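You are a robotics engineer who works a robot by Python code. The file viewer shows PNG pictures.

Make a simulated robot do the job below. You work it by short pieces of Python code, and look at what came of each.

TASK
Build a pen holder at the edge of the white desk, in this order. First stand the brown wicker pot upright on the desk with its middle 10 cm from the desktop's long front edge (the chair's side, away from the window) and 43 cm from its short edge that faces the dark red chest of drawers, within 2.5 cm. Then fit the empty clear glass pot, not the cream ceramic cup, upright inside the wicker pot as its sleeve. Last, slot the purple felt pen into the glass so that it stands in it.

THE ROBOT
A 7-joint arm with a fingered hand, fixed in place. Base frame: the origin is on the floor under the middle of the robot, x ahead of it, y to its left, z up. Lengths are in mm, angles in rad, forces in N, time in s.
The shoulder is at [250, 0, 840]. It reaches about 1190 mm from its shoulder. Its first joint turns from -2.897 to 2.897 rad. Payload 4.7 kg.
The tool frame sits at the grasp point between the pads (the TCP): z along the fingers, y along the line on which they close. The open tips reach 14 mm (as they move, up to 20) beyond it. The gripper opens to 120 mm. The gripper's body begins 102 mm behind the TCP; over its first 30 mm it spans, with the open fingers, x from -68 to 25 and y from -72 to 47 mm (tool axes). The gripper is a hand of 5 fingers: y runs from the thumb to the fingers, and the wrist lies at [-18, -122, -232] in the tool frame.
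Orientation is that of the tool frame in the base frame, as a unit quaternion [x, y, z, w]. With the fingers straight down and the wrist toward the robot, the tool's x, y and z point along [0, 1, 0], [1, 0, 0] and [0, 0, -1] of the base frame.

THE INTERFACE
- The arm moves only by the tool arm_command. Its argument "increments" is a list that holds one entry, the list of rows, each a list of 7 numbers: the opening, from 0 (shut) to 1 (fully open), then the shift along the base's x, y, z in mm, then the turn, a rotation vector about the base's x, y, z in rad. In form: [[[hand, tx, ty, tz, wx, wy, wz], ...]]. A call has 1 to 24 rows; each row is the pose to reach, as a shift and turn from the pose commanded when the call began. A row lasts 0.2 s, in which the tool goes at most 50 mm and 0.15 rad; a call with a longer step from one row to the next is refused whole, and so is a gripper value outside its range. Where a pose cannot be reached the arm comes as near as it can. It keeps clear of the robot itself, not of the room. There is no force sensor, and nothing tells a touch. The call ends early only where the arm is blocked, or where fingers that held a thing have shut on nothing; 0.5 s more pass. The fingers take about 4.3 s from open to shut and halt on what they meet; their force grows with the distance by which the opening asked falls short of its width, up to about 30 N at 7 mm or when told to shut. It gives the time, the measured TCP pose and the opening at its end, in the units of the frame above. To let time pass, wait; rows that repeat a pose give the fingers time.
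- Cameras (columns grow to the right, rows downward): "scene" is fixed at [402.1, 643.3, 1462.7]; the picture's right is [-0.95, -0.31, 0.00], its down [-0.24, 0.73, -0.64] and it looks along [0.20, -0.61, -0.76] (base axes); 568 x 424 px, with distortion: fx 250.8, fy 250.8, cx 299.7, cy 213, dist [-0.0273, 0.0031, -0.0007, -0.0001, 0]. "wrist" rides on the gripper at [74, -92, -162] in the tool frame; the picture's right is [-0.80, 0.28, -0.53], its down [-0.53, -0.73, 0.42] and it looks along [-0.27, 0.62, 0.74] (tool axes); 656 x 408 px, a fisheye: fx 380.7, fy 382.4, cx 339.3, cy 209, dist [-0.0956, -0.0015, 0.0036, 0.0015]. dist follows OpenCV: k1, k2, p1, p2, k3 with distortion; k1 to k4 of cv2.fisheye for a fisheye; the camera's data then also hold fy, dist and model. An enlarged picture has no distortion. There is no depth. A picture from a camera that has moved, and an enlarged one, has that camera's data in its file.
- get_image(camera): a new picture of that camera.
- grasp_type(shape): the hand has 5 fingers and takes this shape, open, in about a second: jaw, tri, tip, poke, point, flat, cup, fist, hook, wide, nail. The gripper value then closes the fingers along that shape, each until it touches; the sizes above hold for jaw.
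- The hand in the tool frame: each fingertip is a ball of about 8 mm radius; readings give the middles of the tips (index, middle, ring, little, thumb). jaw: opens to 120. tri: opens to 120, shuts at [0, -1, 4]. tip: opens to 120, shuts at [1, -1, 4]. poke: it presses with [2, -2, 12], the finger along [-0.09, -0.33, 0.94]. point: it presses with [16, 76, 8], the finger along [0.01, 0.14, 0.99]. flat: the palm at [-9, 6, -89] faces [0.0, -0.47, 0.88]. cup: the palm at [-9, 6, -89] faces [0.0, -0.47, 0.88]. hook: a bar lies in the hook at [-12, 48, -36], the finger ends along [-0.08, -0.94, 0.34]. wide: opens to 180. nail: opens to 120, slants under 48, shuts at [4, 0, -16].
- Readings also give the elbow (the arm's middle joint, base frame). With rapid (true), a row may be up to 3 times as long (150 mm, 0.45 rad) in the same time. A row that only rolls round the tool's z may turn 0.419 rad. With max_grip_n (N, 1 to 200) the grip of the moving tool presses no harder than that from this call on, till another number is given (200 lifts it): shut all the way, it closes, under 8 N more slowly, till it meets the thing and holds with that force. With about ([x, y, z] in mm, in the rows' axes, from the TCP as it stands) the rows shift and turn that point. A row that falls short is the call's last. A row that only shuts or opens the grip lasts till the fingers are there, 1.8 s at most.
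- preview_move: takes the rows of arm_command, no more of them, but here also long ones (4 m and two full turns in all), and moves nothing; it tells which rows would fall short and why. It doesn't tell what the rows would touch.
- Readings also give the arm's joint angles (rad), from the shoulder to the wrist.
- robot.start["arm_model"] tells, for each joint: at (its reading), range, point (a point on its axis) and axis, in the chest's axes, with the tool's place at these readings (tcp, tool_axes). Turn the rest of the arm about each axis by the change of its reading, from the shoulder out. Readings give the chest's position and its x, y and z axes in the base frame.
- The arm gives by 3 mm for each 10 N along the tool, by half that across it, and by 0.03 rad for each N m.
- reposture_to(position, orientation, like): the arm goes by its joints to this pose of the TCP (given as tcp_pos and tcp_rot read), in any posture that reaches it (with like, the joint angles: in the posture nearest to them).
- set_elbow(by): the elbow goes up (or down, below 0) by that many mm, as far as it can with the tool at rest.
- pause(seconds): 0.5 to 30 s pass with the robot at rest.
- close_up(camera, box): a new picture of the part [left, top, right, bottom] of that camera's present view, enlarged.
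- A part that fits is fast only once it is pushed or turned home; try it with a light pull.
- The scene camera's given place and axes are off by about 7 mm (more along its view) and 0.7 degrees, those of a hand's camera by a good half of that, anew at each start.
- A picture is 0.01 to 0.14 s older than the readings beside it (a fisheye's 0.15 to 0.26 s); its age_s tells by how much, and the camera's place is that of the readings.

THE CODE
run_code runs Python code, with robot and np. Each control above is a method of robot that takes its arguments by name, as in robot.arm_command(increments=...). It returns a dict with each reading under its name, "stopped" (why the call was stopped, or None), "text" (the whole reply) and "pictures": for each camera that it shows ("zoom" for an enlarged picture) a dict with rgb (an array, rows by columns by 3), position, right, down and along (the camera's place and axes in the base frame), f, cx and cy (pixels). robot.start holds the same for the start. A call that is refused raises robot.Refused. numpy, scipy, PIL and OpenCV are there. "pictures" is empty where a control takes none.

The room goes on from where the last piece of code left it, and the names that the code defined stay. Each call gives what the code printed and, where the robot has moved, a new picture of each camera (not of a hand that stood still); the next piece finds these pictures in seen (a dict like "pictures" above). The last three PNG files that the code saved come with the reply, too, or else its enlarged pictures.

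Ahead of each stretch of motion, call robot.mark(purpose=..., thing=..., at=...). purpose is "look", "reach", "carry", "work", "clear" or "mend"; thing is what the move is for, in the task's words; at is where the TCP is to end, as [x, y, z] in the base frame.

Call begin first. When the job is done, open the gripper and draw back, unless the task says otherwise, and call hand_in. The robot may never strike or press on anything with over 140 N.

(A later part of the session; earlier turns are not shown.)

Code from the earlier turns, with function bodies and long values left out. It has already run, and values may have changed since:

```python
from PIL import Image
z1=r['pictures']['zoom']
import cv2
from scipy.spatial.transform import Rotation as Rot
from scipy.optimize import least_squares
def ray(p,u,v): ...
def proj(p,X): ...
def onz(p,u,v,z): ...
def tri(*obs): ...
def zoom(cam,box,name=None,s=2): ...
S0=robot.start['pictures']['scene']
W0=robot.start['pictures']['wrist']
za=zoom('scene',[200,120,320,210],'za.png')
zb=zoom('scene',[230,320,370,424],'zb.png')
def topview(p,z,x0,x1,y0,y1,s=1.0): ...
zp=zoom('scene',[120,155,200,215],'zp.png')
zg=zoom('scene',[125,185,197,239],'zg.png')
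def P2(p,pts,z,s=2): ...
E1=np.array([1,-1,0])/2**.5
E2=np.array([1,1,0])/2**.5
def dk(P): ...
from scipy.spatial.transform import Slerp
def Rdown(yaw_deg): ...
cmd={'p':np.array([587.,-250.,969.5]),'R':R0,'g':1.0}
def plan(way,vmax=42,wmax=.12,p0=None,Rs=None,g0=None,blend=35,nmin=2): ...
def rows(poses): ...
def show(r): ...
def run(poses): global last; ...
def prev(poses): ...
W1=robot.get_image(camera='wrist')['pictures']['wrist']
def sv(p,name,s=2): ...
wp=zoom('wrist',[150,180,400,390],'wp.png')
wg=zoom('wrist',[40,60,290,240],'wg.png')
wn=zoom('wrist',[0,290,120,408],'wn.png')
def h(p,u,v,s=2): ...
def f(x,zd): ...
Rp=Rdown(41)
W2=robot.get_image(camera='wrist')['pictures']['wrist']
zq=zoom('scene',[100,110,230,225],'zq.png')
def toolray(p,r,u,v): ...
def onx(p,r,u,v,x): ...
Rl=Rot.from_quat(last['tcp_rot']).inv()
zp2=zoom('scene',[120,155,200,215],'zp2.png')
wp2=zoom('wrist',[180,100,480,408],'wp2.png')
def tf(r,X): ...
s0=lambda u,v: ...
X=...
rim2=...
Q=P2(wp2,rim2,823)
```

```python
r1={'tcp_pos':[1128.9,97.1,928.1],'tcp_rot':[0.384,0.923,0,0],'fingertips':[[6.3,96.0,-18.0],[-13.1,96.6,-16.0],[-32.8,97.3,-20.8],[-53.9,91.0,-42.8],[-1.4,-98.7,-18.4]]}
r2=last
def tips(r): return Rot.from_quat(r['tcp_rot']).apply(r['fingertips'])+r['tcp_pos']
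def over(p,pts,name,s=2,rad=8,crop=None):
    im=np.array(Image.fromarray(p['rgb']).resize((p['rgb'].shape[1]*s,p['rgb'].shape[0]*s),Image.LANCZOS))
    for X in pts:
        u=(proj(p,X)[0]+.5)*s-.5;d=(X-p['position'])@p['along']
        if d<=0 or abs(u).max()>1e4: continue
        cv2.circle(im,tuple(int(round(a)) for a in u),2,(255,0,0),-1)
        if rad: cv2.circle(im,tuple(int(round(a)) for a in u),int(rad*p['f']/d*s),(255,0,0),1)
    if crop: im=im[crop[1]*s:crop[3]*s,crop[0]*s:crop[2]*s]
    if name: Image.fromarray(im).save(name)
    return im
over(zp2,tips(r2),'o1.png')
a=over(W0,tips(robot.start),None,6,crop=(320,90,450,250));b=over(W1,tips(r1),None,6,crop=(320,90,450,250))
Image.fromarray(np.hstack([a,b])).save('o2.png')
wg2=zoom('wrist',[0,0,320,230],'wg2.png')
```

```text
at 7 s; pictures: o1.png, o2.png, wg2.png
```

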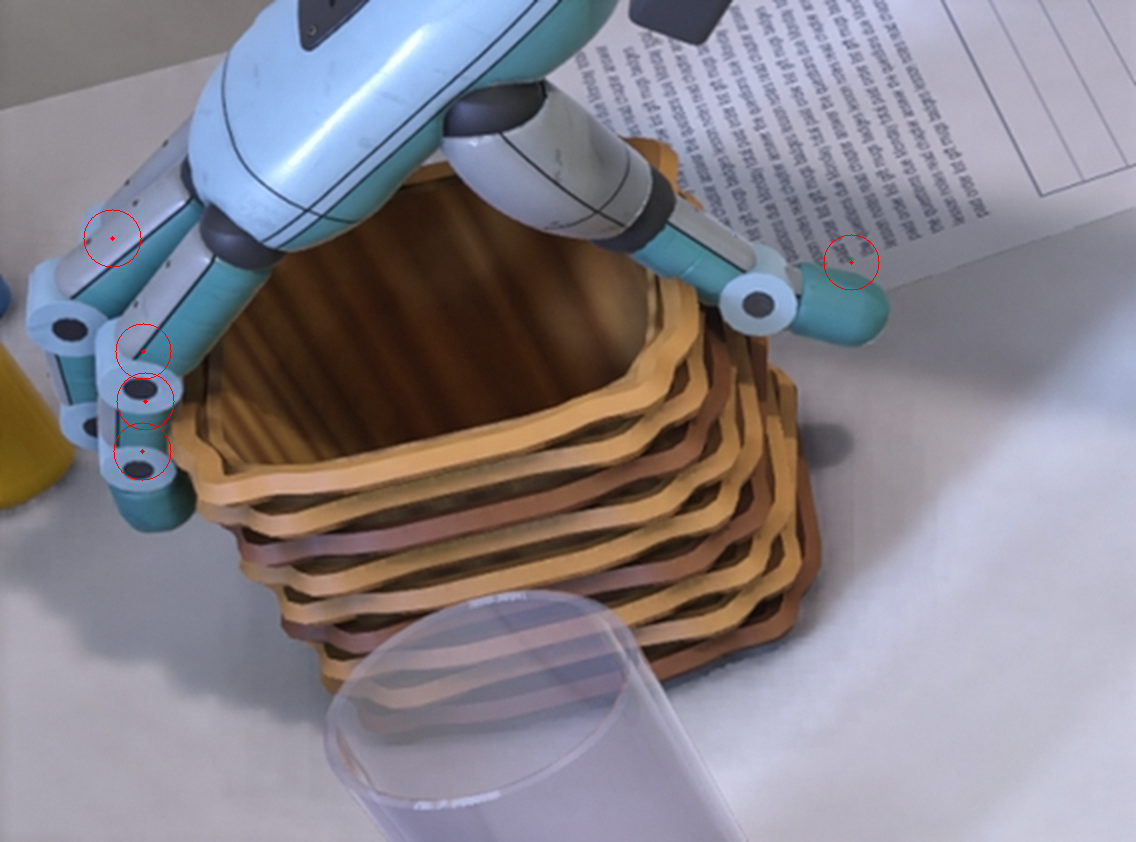

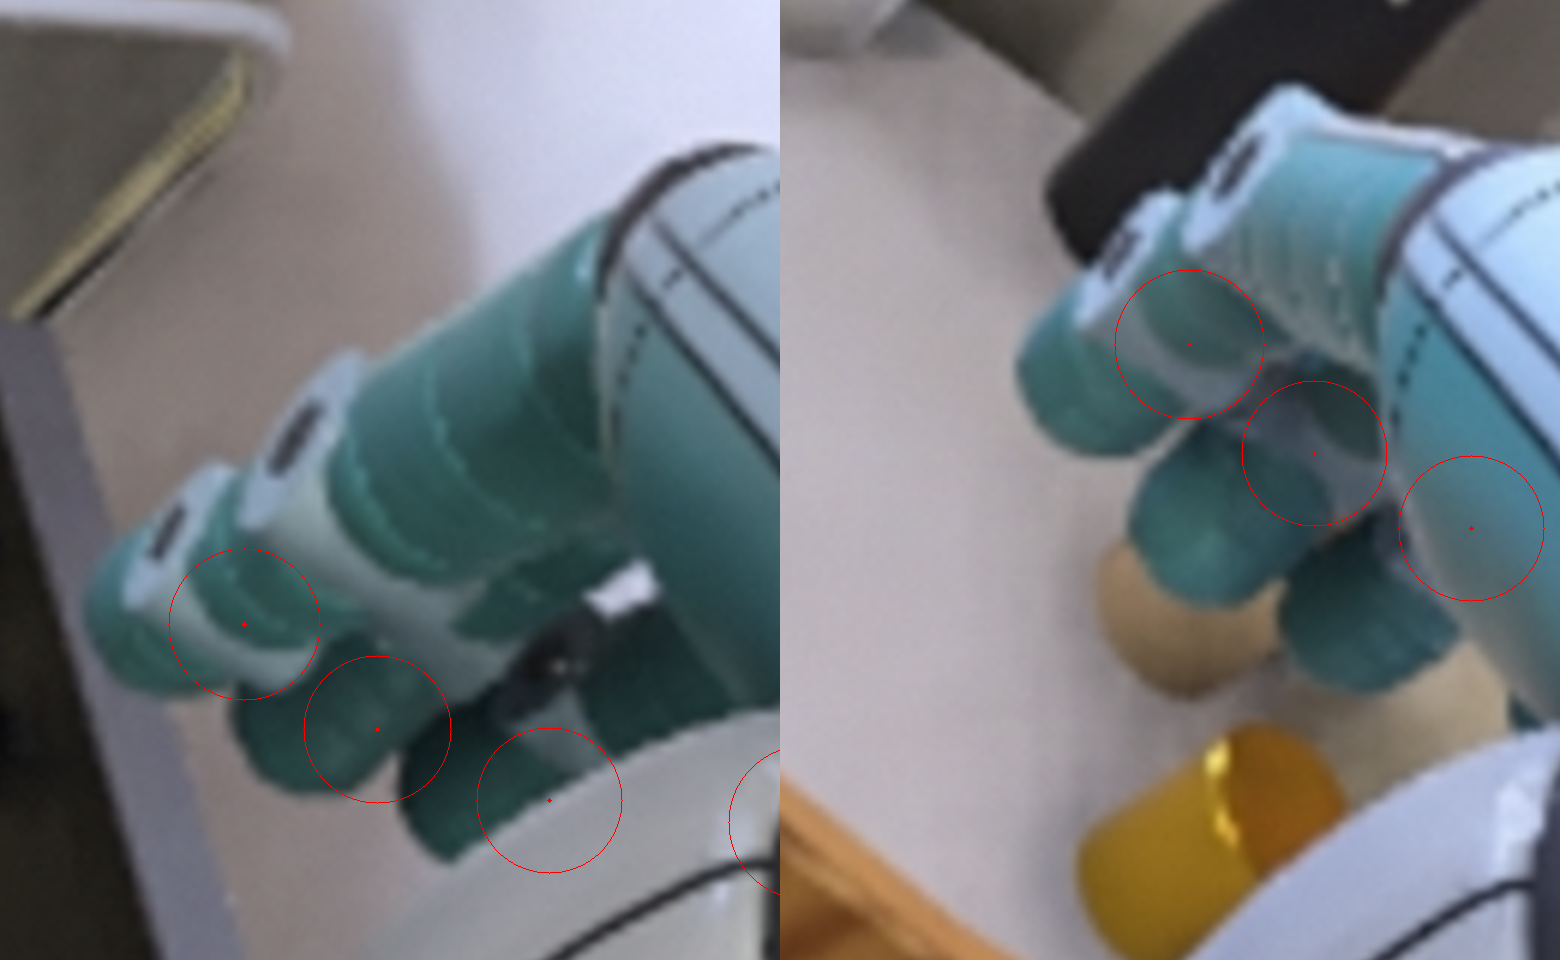

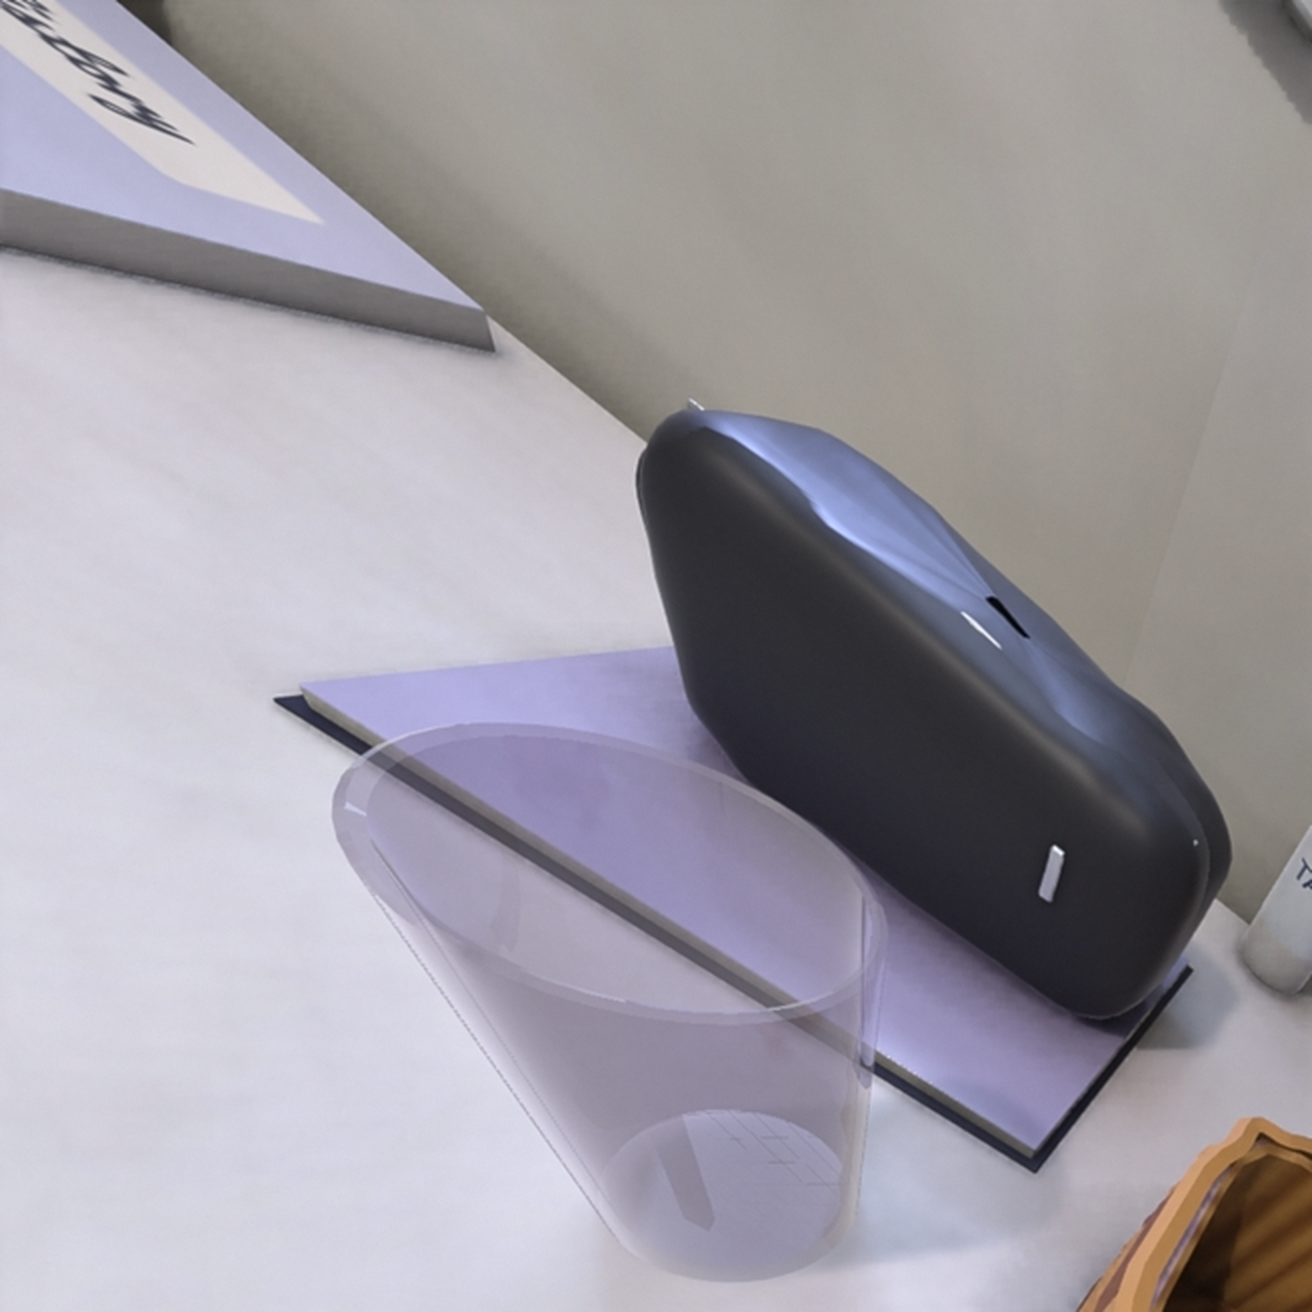

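```python
def corr(p,x):
    q=dict(p);M=np.array([p['right'],p['down'],p['along']]).T
    U,_,Vt=np.linalg.svd(M);M=U@Vt
    k=x[:6] if np.allclose(p['position'],S0['position']) else x[6:12]
    q['position']=p['position']+M@k[:3];M2=M@Rot.from_rotvec(np.radians(k[3:])).as_matrix()
    q['right'],q['down'],q['along']=M2.T;return q
c6=lambda p,u,v:(p,320+(u+.5)/6-.5,90+(v+.5)/6-.5)
T0,T1,T2=tips(robot.start),tips(r1),tips(r2)
known=[(T2[4],h(zp2,855,311),1.5),(T2[0],h(zp2,156,497),1.5),
 (T0[0],c6(W0,166,618),1.5),(T0[1],c6(W0,311,718),1.5),(T0[2],c6(W0,476,788),1.5),
 (T1[0],c6(W1,1100-780,378),1.5),(T1[1],c6(W1,1212-780,527),3),(T1[2],c6(W1,1358-780,616),3),
 (T0[4],s0(615,772),3),(T0[0],s0(203,715),4)]
tracks={
 'nb1':[h(zg,346,521),h(wg,1016,893),h(wg2,1035,1170),h(wp2,198,238)],
 'nb2':[h(S0,377,695,2.5),h(wg,193,351),h(wg2,274,698)],
 'nb3':[h(wg,1273,587),h(wg2,1192,968)],
 'tag':[h(wg,1061,503),h(wg2,1057,848),(z1,15,338)],
 'slot':[h(wg,1015,230),h(wg2,1007,617)],
 'paper':[h(za,219,391),h(wn,1219,913),h(W0,582,138)],
 'corner':[h(za,136,168),(W0,379.5,84.5)],
 'pentip':[(z1,360,303),h(wn,695,85),(W0,132.5,9)],
 'band':[h(za,217,813),h(wn,455,318),h(W0,264.5,62)],
 'cap':[h(za,287,788),h(wn,311,460),h(W0,264.5,87)],
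 'p1':[h(zp,293,463),h(wp,713,181)],'p2':[h(zp,268,238),h(wp,1119,447)],'p3':[h(zp,692,141),h(wp,910,966)],
 'q1':[h(zp2,231,472),h(wp2,709,145)],
 'IP':[h(zp2,757,304),h(wp2,532,1200)],'PIP':[h(zp2,138,388),h(wp2,911,105)],'DIP':[h(zp2,137,470),h(wp2,842,159)],
 'IP0':[s0(588,716),h(W0,577,762)],'DIP0':[s0(210,690),h(W0,697,357)],'PIP0':[s0(243,607),h(W0,738,326)],
 'brush':[h(S0,22,378,2.5),h(W1,1007,20)],'bag':[h(W1,1105,168),h(W2,1213,76)],
}
def cc(o,x): return (corr(o[0],x),o[1],o[2])
def res(x):
    out=list(x/np.array([5,5,9,.5,.5,.5,3,3,5,.35,.35,.35]))
    for X,o,sg in known:
        a,d=ray(*cc(o,x));v=X-a;out+=list((v-d*(v@d))/sg)
    Xs={}
    for k,t in tracks.items():
        ob=[cc(o,x) for o in t];X=tri(*ob)[0];Xs[k]=X
        for o in ob:
            a,d=ray(*o);v=X-a;out+=list((v-d*(v@d))/(0.5+.6*np.linalg.norm(v)/o[0]['f']))
    out+=[(Xs['nb1'][2]-Xs['nb2'][2])/2,(Xs['nb1'][2]-1.5-Xs['paper'][2])/2,(Xs['corner'][2]-Xs['paper'][2])/3]
    return np.array(out)
s=least_squares(res,np.zeros(12),loss='soft_l1');XC=s.x;print(XC,s.cost)
for k,t in tracks.items():
    X=tri(*[cc(o,XC) for o in t]);print(k,X, tf(r2,X)[0] if k in('IP','PIP','DIP','q1') else tf(robot.start,X)[0] if k.endswith('0') else '')
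for X,o,sg in known:
    a,d=ray(*cc(o,XC));v=X-a;print(v-d*(v@d))
```

```text
[ -2.359  -7.885 -18.578   0.14    0.408   0.191   7.758  -0.672  -3.199  -0.189  -0.045  -0.185] 25.973561594798753
nb1 (array([1144.944,  253.885,  736.536]), [0.7, 1.3, 1.2, 0.4]) 
nb2 (array([966.273, 454.107, 736.003]), [0.2, 0.7, 0.5]) 
nb3 (array([1298.906,  392.991,  736.015]), [1.1, 1.1]) 
tag (array([1166.17 ,  349.217,  819.686]), [0.9, 0.7, 0.4]) 
slot (array([1165.453,  427.438,  852.497]), [0.6, 0.6]) 
paper (array([1038.116, -146.942,  734.48 ]), [0.1, 0.4, 0.3]) 
corner (array([1181.213, -311.284,  731.92 ]), [1.7, 1.7]) 
pentip (array([942.357, 161.717, 740.715]), [0.7, 0.6, 0.8]) 
band (array([894.041, 113.865, 741.728]), [1.5, 0.7, 1.5]) 
cap (array([872.357,  91.651, 740.878]), [0.9, 0.2, 0.8]) 
p1 (array([1167.787,  192.706,  836.217]), [0.1, 0.1]) 
p2 (array([1238.616,  119.112,  835.9  ]), [0.1, 0.1]) 
p3 (array([1151.851,   45.879,  835.909]), [0.4, 0.4]) 
q1 (array([1177.926,  202.135,  838.252]), [0.3, 0.3]) [ 40.172  61.932 -41.637]
IP (array([1100.11 ,   92.148,  825.996]), [0.1, 0.1]) [  8.723 -69.153 -30.226]
PIP (array([1202.817,  195.587,  855.252]), [0.5, 0.5]) [ 18.854  76.444 -58.56 ]
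DIP (array([1214.373,  202.586,  829.155]), [0.3, 0.3]) [ 16.485  89.584 -32.381]
IP0 (array([ 527.856, -238.748,  988.679]), [0.7, 0.7]) [ 11.125 -58.771 -19.112]
DIP0 (array([ 651.931, -234.07 ,  979.378]), [0.5, 0.5]) [15.816 65.317 -9.993]
PIP0 (array([ 640.506, -231.057, 1010.268]), [0.3, 0.3]) [ 18.785  53.849 -40.871]
brush (array([1446.557,  322.548, 1031.693]), [0.5, 0.5]) 
bag (array([1585.688,  249.07 , 1000.923]), [0.9, 0.9]) 
[-0.786 -0.49  -0.381]
[-0.929  0.102 -1.206]
[-0.325 -0.769 -0.016]
[-0.954 -0.019 -0.872]
[-0.938 -0.762 -0.427]
[1.545 2.094 2.901]
[3.153 5.636 6.105]
[4.3   6.599 7.773]
[-1.683 -0.906  1.198]
[-1.592 -0.871  0.722]
at 7 s; pictures: none, as the robot has not moved
```

```python
known=[k for i,k in enumerate(known) if i not in(5,6,7)]
s=least_squares(res,XC,loss='soft_l1');XC=s.x;print(XC,s.cost)
for k in('nb1','nb2','nb3','paper','corner','pentip','band','cap','p1','p2','p3','q1'):
    print(k,tri(*[cc(o,XC) for o in tracks[k]]))
C=lambda p:corr(p,XC)
ZD=734.5
old=P2(C(wp),[(713,181),(1119,447),(910,966),(411,617)],836);print(old,old.mean(0))
new=P2(C(wp2),[(709,145),(1110,1212),(397,732)],836);print(new)
def fit2(a,b):
    a=a[:,:2];b=b[:,:2];ca,cb=a.mean(0),b.mean(0);H=(a-ca).T@(b-cb)
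    th=np.arctan2(H[0,1]-H[1,0],H[0,0]+H[1,1]);M=np.array([[np.cos(th),-np.sin(th)],[np.sin(th),np.cos(th)]])
    return np.degrees(th),lambda q:(np.atleast_2d(q)[:,:2]-ca)@M.T+cb
th,F=fit2(old[[0,2,3]],new);print(th,F(old),F(old.mean(0)))
outer=P2(C(wp),[(810,185),(885,242),(960,300),(1040,367)],835);inner=P2(C(wp),[(810,236),(880,288),(960,352),(1060,432)],834)
for Q in(outer,inner,old,old.mean(0)):
    q=np.c_[F(Q),np.full(len(F(Q)),836)];print(Rp.inv().apply(q-r2['tcp_pos'])[:,:2].T)
A=P2(C(zb),[(780,329)],ZD)[0];B=P2(C(za),[(136,168)],ZD)[0];Cc=P2(C(zb),[(0,803)],ZD)[0]
e1=(B-A)/np.linalg.norm(B-A);e2=np.array([-e1[1],e1[0],0]);TGT=A+430*e1+100*e2;print(A,B,e1,(Cc-A)/np.linalg.norm(Cc-A),TGT)
```

```text
[ -2.496  -7.47  -17.92    0.129   0.422   0.2     7.61    0.377  -1.937  -0.195  -0.061  -0.158] 15.646089805654263
nb1 (array([1145.428,  253.398,  734.989]), [0.6, 1.3, 1.1, 0.4])
nb2 (array([966.727, 453.831, 734.501]), [0.3, 0.7, 0.5])
nb3 (array([1299.385,  392.419,  734.522]), [1.1, 1.1])
paper (array([1038.43 , -147.654,  732.775]), [0.1, 0.3, 0.3])
corner (array([1181.541, -312.176,  730.198]), [1.9, 1.9])
pentip (array([942.71 , 161.246, 739.141]), [0.7, 0.5, 0.8])
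band (array([894.345, 113.374, 740.141]), [1.5, 0.7, 1.4])
cap (array([872.637,  91.151, 739.285]), [0.8, 0.2, 0.8])
p1 (array([1168.254,  192.171,  834.764]), [0.1, 0.1])
p2 (array([1239.013,  118.555,  834.48 ]), [0.0, 0.0])
p3 (array([1152.158,   45.364,  834.573]), [0.4, 0.4])
q1 (array([1178.475,  201.576,  836.737]), [0.4, 0.4])
[[1167.598  191.682  836.   ]
 [1237.758  118.35   836.   ]
 [1151.793   45.789  836.   ]
 [1090.761  125.71   836.   ]] [1161.977  120.383  836.   ]
[[1178.716  201.833  836.   ]
 [1158.6     57.22   836.   ]
 [1100.375  137.965  836.   ]]
-1.629200336574938 [[1178.773  202.054]
 [1246.82   126.758]
 [1158.826   56.67 ]
 [1100.092  138.293]] [[1171.128  130.944]]
[[ 22.728   3.385 -16.517 -38.705]
 [ 75.586  74.445  73.06   70.432]]
[[ 17.449  -0.299 -21.489 -48.68 ]
 [ 65.715  64.796  62.764  60.156]]
[[ 39.771 -61.699 -56.866  43.269]
 [ 62.096  64.053 -48.338 -39.116]]
[[-8.881]
 [ 9.674]]
[369.844 509.441 734.5  ] [1179.528 -309.221  734.5  ] [ 0.703 -0.711  0.   ] [0.711 0.703 0.   ] [743.318 274.033 734.5  ]
at 7 s; pictures: none, as the robot has not moved
```

```python
ZD=733.
yp=Rp.apply([0,1,0]);p0=cmd['p'].copy()
gp=np.array(r2['tcp_pos'])+Rp.apply([-7,68.5,0]);gp[2]=808;gp[:2]-=[1,1]
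Rq=Rdown(37.5)*Rot.from_euler('x',4,degrees=True)
robot.mark(purpose='mend',thing='brown wicker pot',at=gp.tolist())
up=p0+[0,0,58]+3*yp;mid=gp-22*yp;mid[2]=862
pl=plan([(up,None,.9),(mid,Rq,.62),(gp+[0,0,28],None,.42),(gp,None,.27)],vmax=16,blend=14);print(len(pl))
r=run(pl);r3=r
zp3=zoom('scene',[105,140,205,215],'zp3.png');wp3=zoom('wrist',[180,100,480,408],'wp3.png')
```

```text
13
{'stopped': None, 'time_s': 10.4, 'tcp_pos': [1214.9, 171.0, 806.8], 'tcp_rot': [0.441, 0.897, -0.03, -0.017], 'opening': 55.9, 'fingertips': [[7.0, 33.8, 5.3], [-12.8, 34.0, 4.0], [-32.0, 33.3, -0.1], [-49.7, 37.1, -15.7], [0.2, -39.5, 4.2]], 'joint angles': [-0.103, 1.18, -0.024, 0.386, 0.328, 1.119, -0.628], 'elbow': [711.1, 47.6, 990.6]}
at 11 s; pictures: scene, wrist, zp3.png, wp3.png
```

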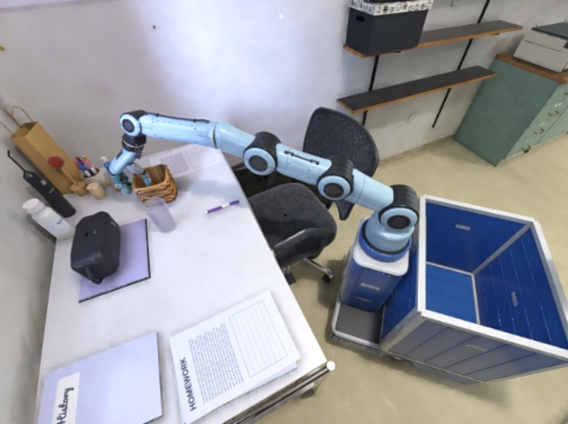

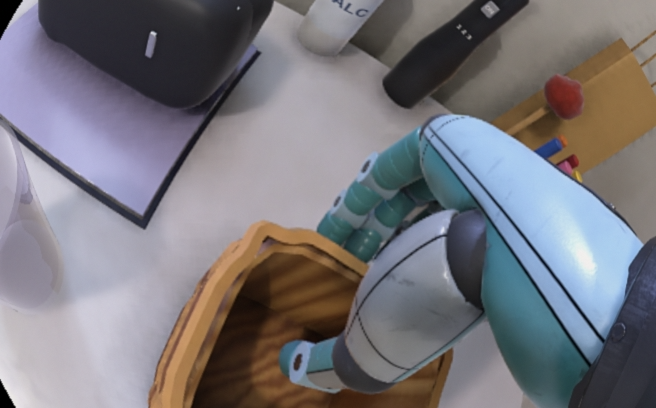

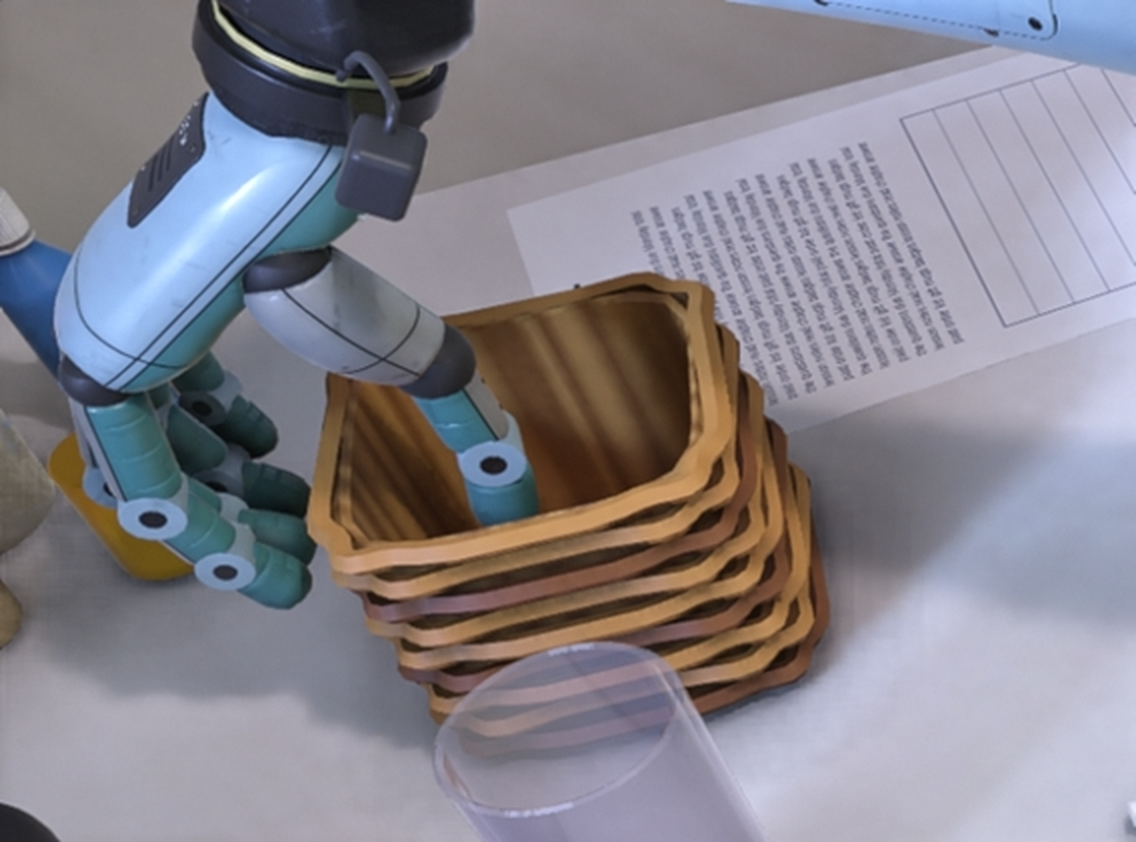

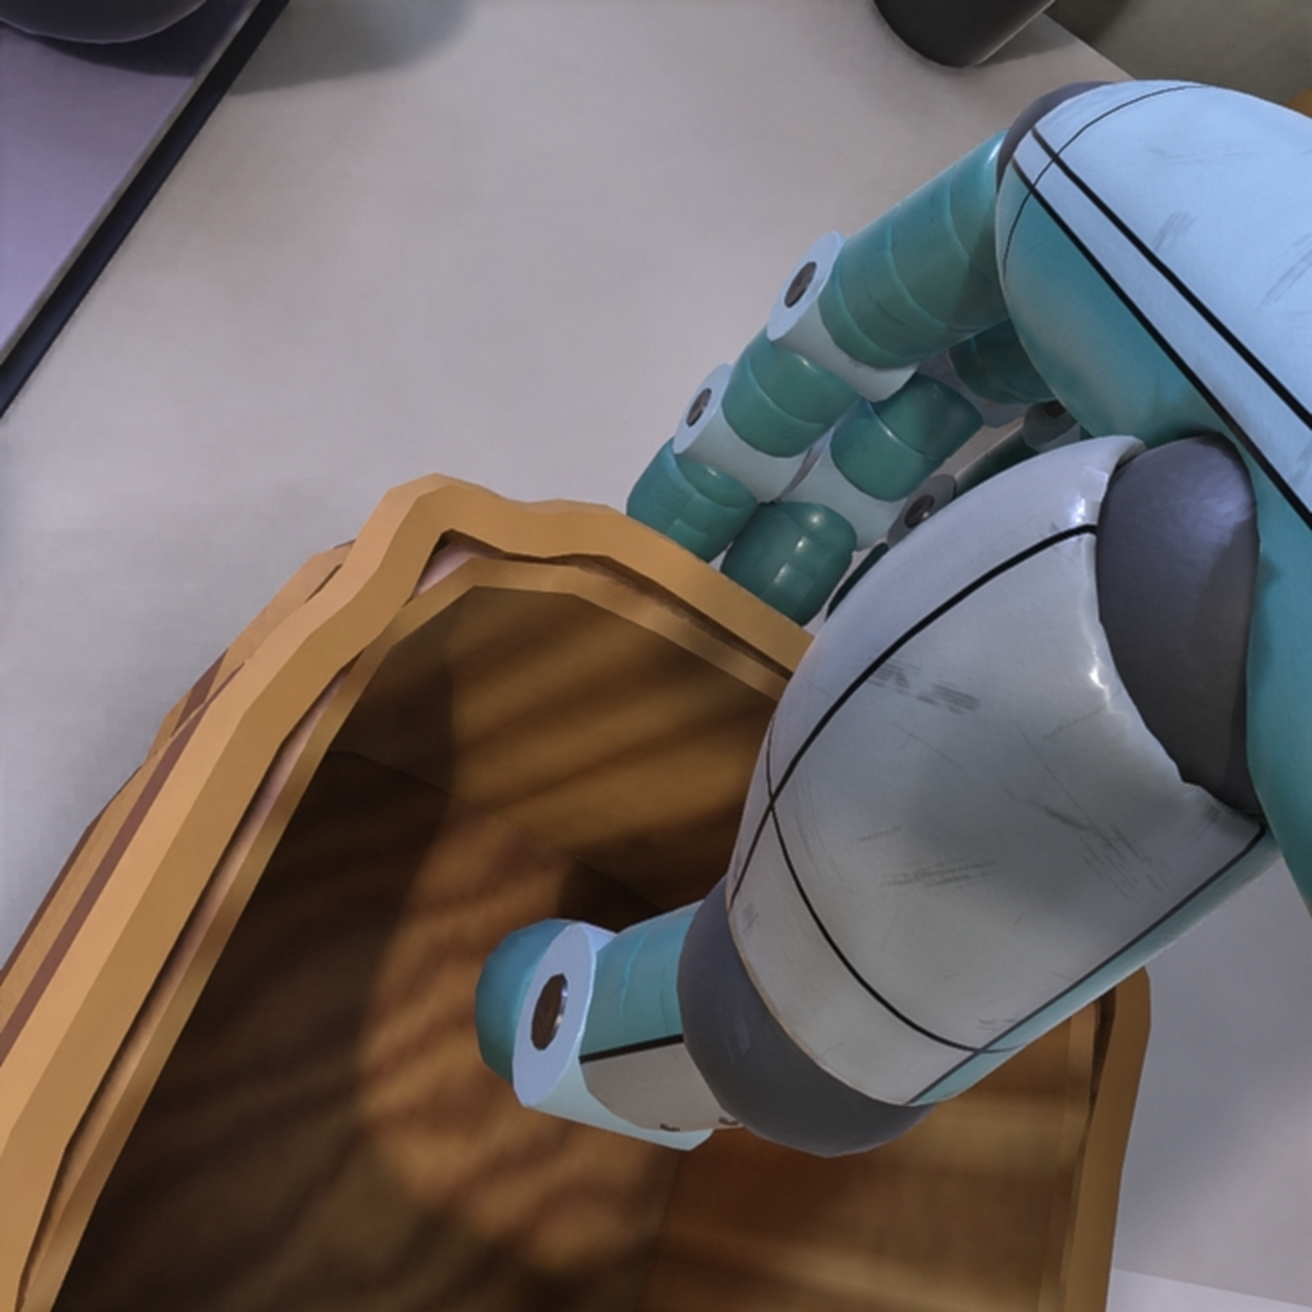

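```python
robot.mark(purpose='reach',thing='brown wicker pot',at=gp.tolist())
extra={'max_grip_n':28}
r=run([(cmd['p'],cmd['R'],0.)]);r4=r;extra={}
print(r['text'])
zp4=zoom('scene',[105,140,205,215],'zp4.png');wp4=zoom('wrist',[180,100,480,408],'wp4.png')
```

```text
{'stopped': None, 'time_s': 13.2, 'tcp_pos': [1215.1, 170.9, 806.6], 'tcp_rot': [0.44, 0.897, -0.03, -0.017], 'opening': 2.4, 'fingertips': [[10.7, 8.1, 5.5], [-12.3, 5.9, 2.3], [-31.8, 8.1, 0.2], [-49.8, 6.0, -14.7], [1.9, -13.3, 3.0]], 'joint angles': [-0.101, 1.178, -0.023, 0.387, 0.33, 1.117, -0.63], 'elbow': [714.7, 44.2, 994.6]}
time_s: 13.2
tcp_pos: [1215.1, 170.9, 806.6]
tcp_rot: [0.44, 0.897, -0.03, -0.017]
opening: 2.4
shape: wide
fingertips: [[10.7, 8.1, 5.5], [-12.3, 5.9, 2.3], [-31.8, 8.1, 0.2], [-49.8, 6.0, -14.7], [1.9, -13.3, 3.0]]
joint angles: [-0.101, 1.178, -0.023, 0.387, 0.33, 1.117, -0.63]
elbow: [714.7, 44.2, 994.6]
joints allow a turn about the tool's z of: [1.222, 0.0]
chest position: [250.6, -1.2, 840.4]
chest axes: [[1.0, 0.0, -0.0001], [0.0, 1.0, 0.0], [0.0001, 0.0, 1.0]]
at 13 s; pictures: scene, wrist, zp4.png, wp4.png
```

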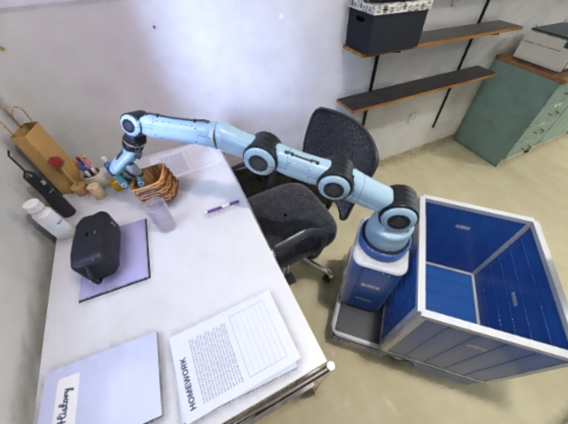

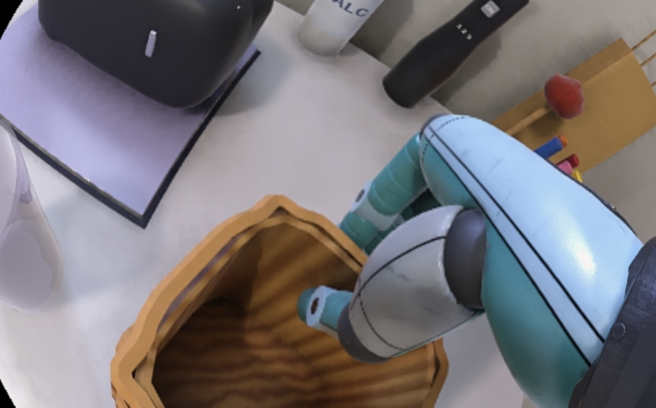

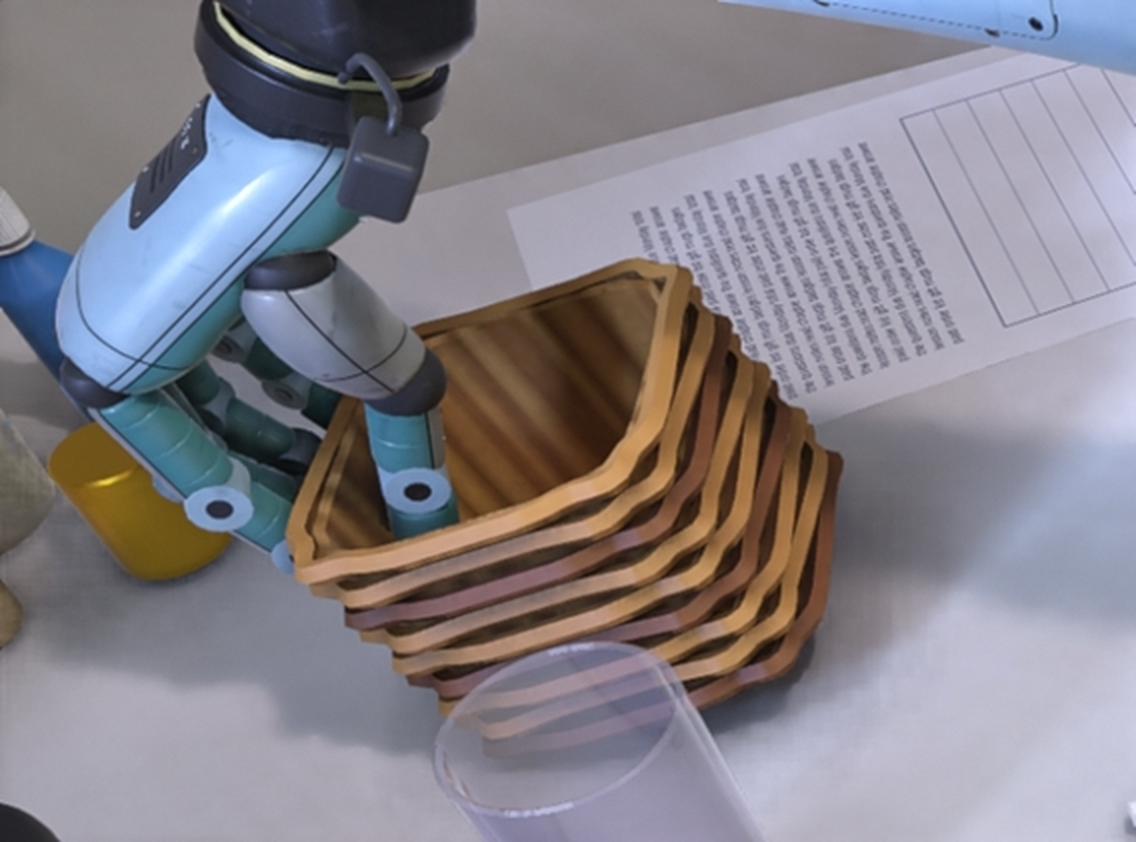

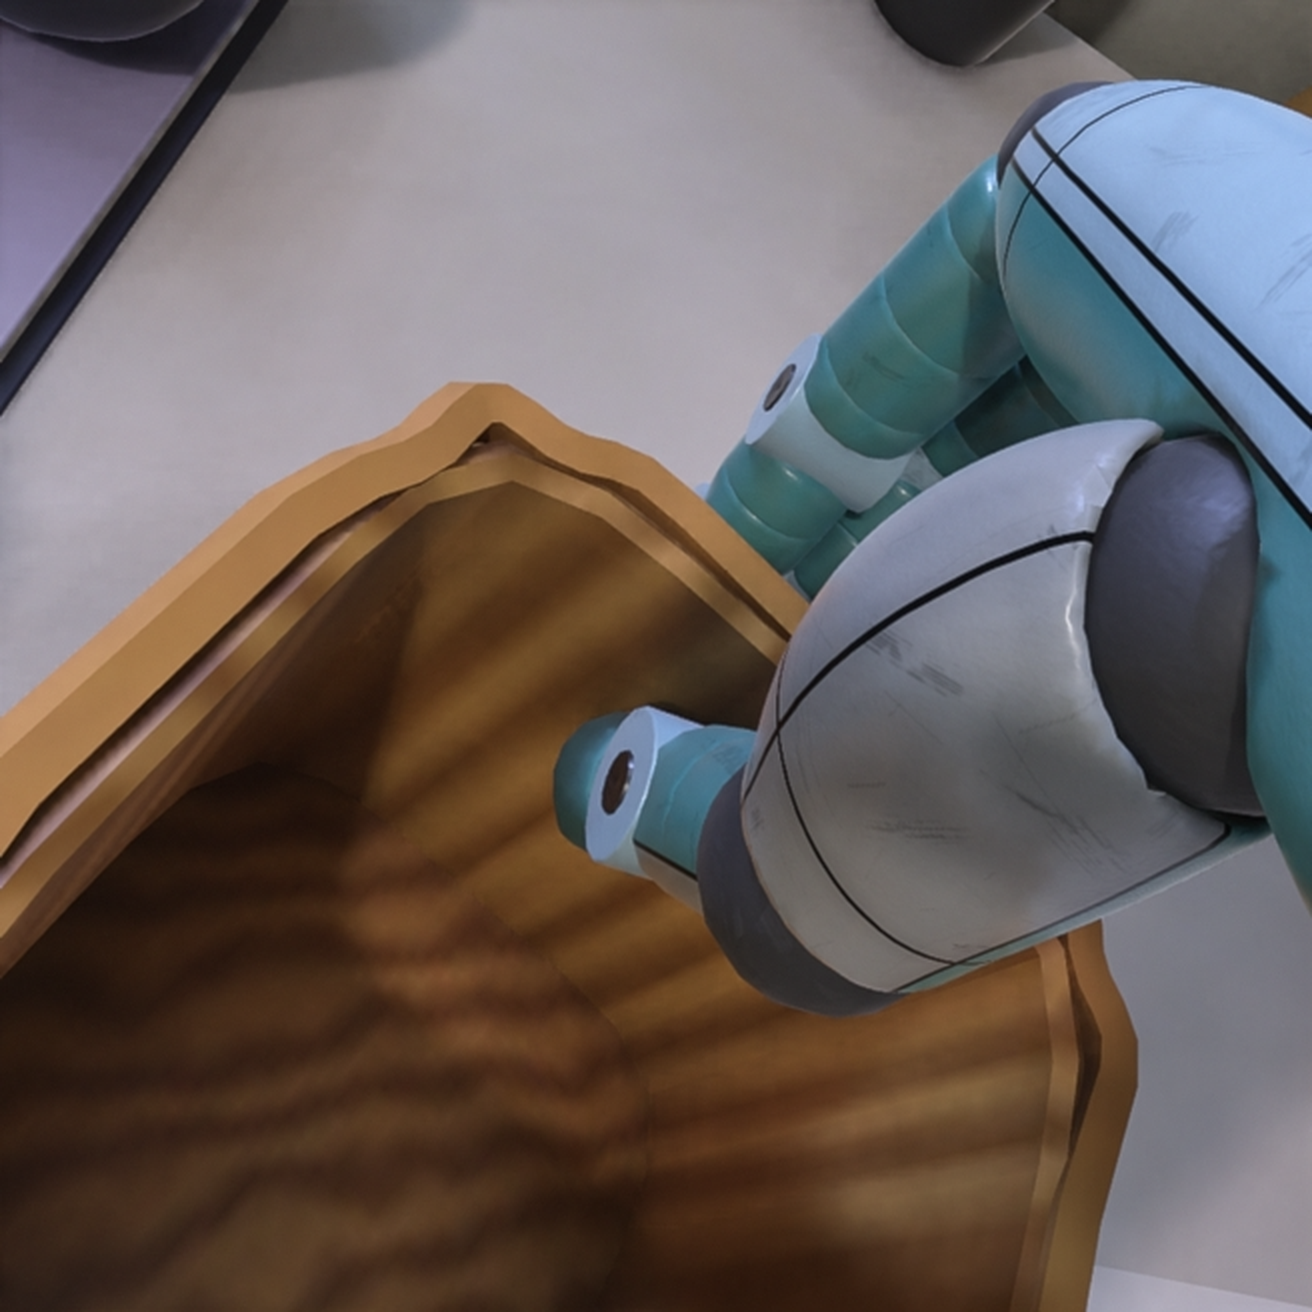

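```python
old=P2(C(wp),[(713,181),(1119,447),(910,966),(411,617)],834.6)
pc0=old.mean(0);pc0[2]=ZD;PM=old-pc0;print(pc0,PM)
def potpose(obs,x0):
    def f(x):
        o=[]
        for i,ob in obs:
            X=Rot.from_rotvec(x[3:]).apply(PM[i])+x[:3];a,d=ray(C(ob[0]),ob[1],ob[2]);v=X-a;o+=list(v-d*(v@d))
        return o
    s=least_squares(f,x0);print('res',np.linalg.norm(s.fun.reshape(-1,3),axis=1));return s.x[:3],Rot.from_rotvec(s.x[3:])
pp,pR=potpose([(0,h(zp4,311,560)),(2,h(zp4,664,279)),(3,h(zp4,606,462)),(0,h(wp4,495,421)),(1,h(wp4,1101,1045))],np.r_[pc0,0,0,0])
print(pp,np.degrees(pR.as_rotvec()),pR.apply([0,0,1]))
Rt=Rot.from_quat(r4['tcp_rot']);ip=Rt.inv().apply(pp-r4['tcp_pos']);iR=Rt.inv()*pR
print(ip,iR.apply([0,0,1]))
Rlev=Rot.from_euler('z',4,degrees=True)*iR.inv();TGT[2]=ZD
put=TGT-Rlev.apply(ip);print(put,Rlev.as_matrix())
a=cmd['p']+[0,0,45]-15*E2
b=np.array([0,0,0.])+725*E1+850*E2;b[2]=put[2]+60
pl=plan([(a,None,0),(b,Rlev,0),(put+[0,0,50],None,0)],vmax=30,wmax=.08);print(len(pl));prev(pl)
```

```text
[1162.757  120.593  733.   ] [[  5.651  71.683 101.6  ]
 [ 76.188  -2.043 101.6  ]
 [-10.239 -74.995 101.6  ]
 [-71.599   5.356 101.6  ]]
res [4.98  7.734 6.759 3.581 7.799]
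[1139.557  130.287  757.041] [ -9.242  11.09  -18.545] [0.214 0.126 0.969]
[ 13.909 -80.983  55.321] [-0.027  0.179 -0.983]
[788.411 328.612 802.282] [[-0.868  0.485  0.112]
 [ 0.497  0.856  0.142]
 [-0.027  0.179 -0.983]]
23
every row is in reach
fingertips at the last pose, as now bent (base frame): [[784.0, 343.0, 848.0], [803.0, 329.0, 850.0], [821.0, 321.0, 854.0], [834.0, 308.0, 868.0], [780.0, 320.0, 846.0]]
at 13 s; pictures: scene, wrist
```

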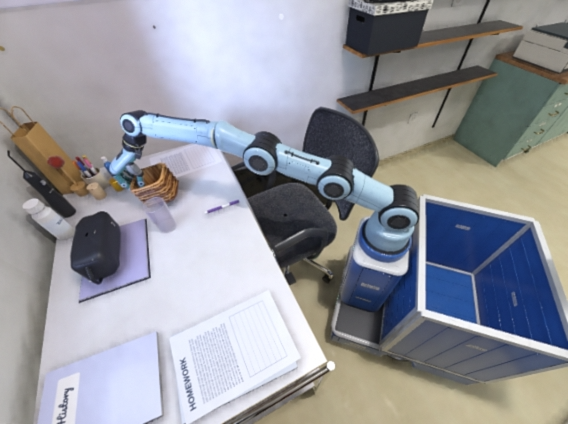

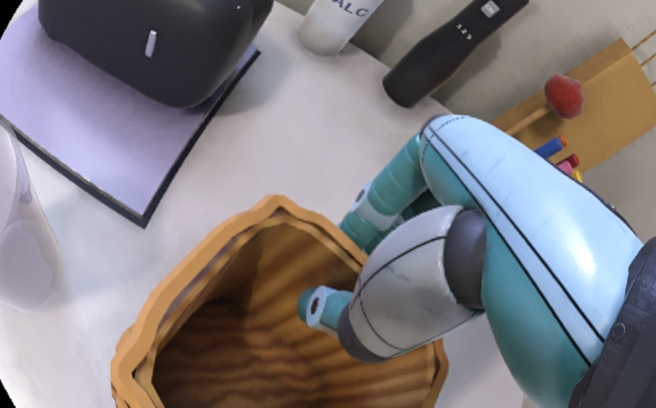

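```python
wq4=zoom('wrist',[90,170,470,408],'wq4.png')
pp,pR=potpose([(0,h(zp4,311,560)),(2,h(zp4,664,279)),(3,h(zp4,606,462)),(0,h(wp4,495,421)),(2,h(wp4,1101,1045))],np.r_[pc0,0,0,0])
print(pp,np.degrees(pR.as_rotvec()),pR.apply([0,0,1]))
over(C(wq4),pR.apply(PM)+pp,'wq4.png',rad=2)
ip=Rt.inv().apply(pp-r4['tcp_pos']);iR=Rt.inv()*pR
print(ip,iR.apply([0,0,1]))
```

```text
res [ 5.327 38.92   3.872  4.212 42.581]
[1208.679  151.118  732.881] [ 2.853 -3.229 14.014] [-0.05  -0.056  0.997]
[-12.018 -12.074  74.678] [-0.01  -0.142 -0.99 ]
at 13 s; pictures: wq4.png
```

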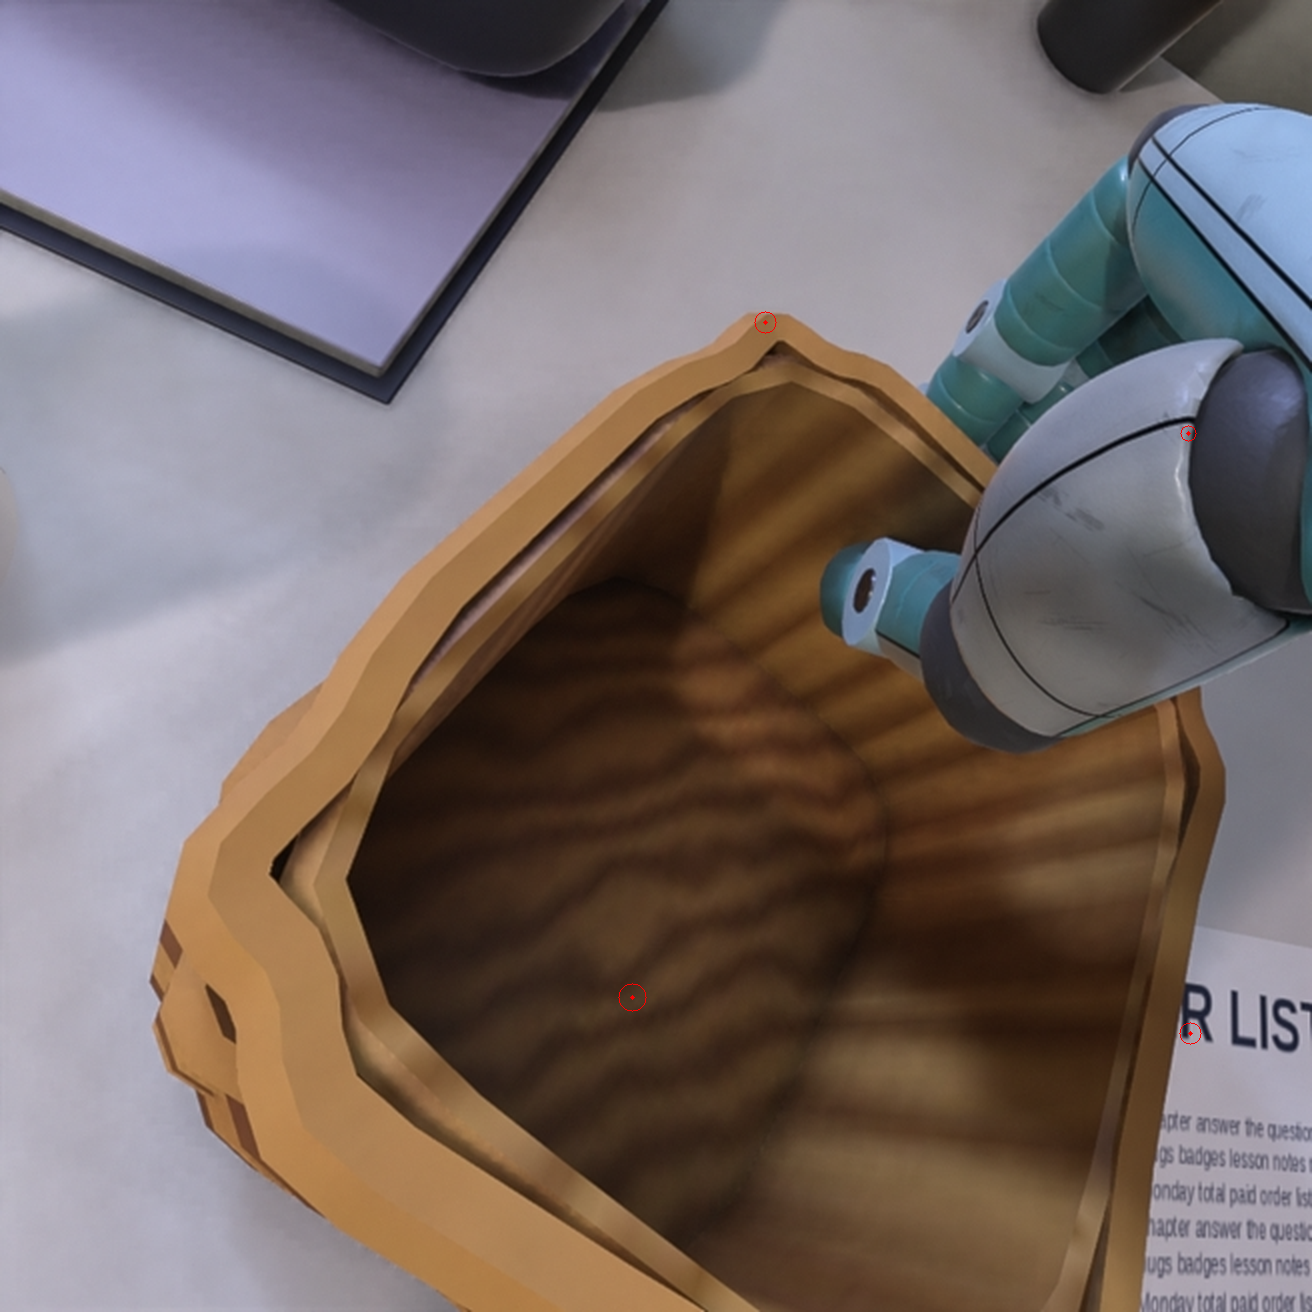

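```python
PM=np.vstack([PM[:4],P2(C(wp),[(1136,530)],834.6)-pc0])
pp,pR=potpose([(0,h(zp4,311,560)),(2,h(zp4,664,279)),(0,h(wp4,495,421)),(4,h(wp4,1101,1045)),(3,h(wq4,271,874))],np.r_[pc0,0,0,0])
print(pp,np.degrees(pR.as_rotvec()),pR.apply([0,0,1]))
over(C(zp4),pR.apply(PM)+pp,'o1.png',rad=2)
ip=Rt.inv().apply(pp-r4['tcp_pos']);iR=Rt.inv()*pR
print(ip,iR.apply([0,0,1]))
Rlev=Rot.from_euler('z',4,degrees=True)*iR.inv()
put=TGT-Rlev.apply(ip);print(put,Rlev.as_matrix(),dk(put),dk(TGT),dk(pp),dk(cmd['p']))
```

```text
res [2.394 0.167 1.099 0.563 0.879]
[1149.44   132.52   749.863] [ -8.898  10.331 -15.934] [0.198 0.127 0.972]
[  9.598 -71.33   61.833] [-0.016  0.167 -0.986]
[782.524 320.258 806.004] [[-0.845  0.525  0.103]
 [ 0.535  0.835  0.132]
 [-0.016  0.167 -0.986]] [[326.871 779.784]] [[331.835 719.376]] [[719.071 906.483]] [[737.748 978.103]]
at 13 s; pictures: o1.png
```

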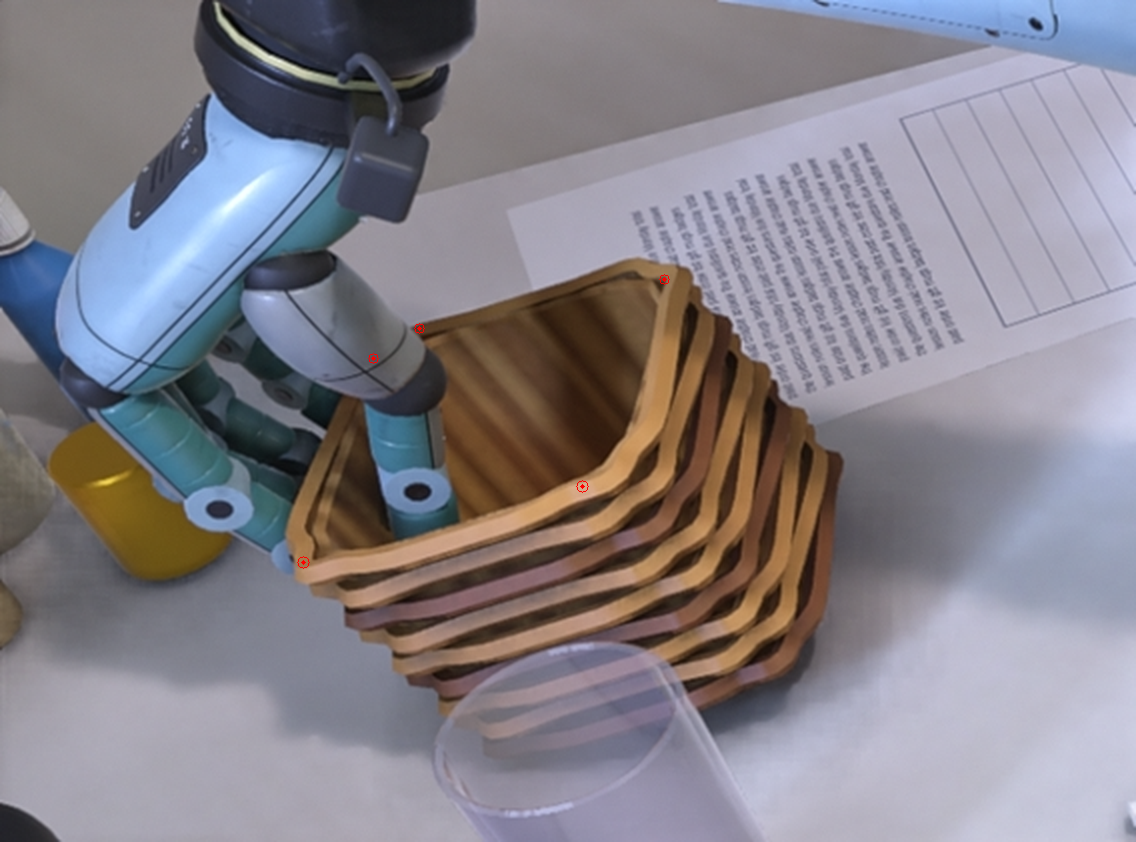

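```python
D=lambda a,b,z:a*E1+b*E2+np.array([0,0,z])
robot.mark(purpose='carry',thing='brown wicker pot',at=put.tolist())
Rm=Slerp([0,1],Rot.concatenate([cmd['R'],Rlev]))
pl=plan([(D(738,965,850),Rm(.1),0),(D(705,825,870),Rm(.75),0),(D(610,785,870),Rlev,0),(D(380,780,860),None,0),(put+[0,0,24],None,0)],vmax=32,wmax=.08,blend=30);print(len(pl))
r=run(pl);r5=r
wq5=zoom('wrist',[90,170,470,408],'wq5.png')
u=proj(C(S0),put)[0];print(u)
zp5=zoom('scene',[int(u[0]-40),int(u[1]-45),int(u[0]+80),int(u[1]+45)],'zp5.png')
```

```text
21
{'stopped': None, 'time_s': 17.9, 'tcp_pos': [784.8, 321.6, 827.4], 'tcp_rot': [0.279, 0.957, 0.077, 0.032], 'opening': 0.0, 'fingertips': [[9.1, 6.4, 4.7], [-12.7, 6.3, 4.3], [-33.8, 7.8, 0.4], [-51.0, 5.3, -15.1], [1.8, -11.4, 3.3]], 'joint angles': [-0.374, -0.148, 0.691, 1.684, 1.161, 0.471, -1.592], 'elbow': [368.8, 43.8, 1268.8]}
[216.19  247.203]
at 18 s; pictures: scene, wrist, wq5.png, zp5.png
```

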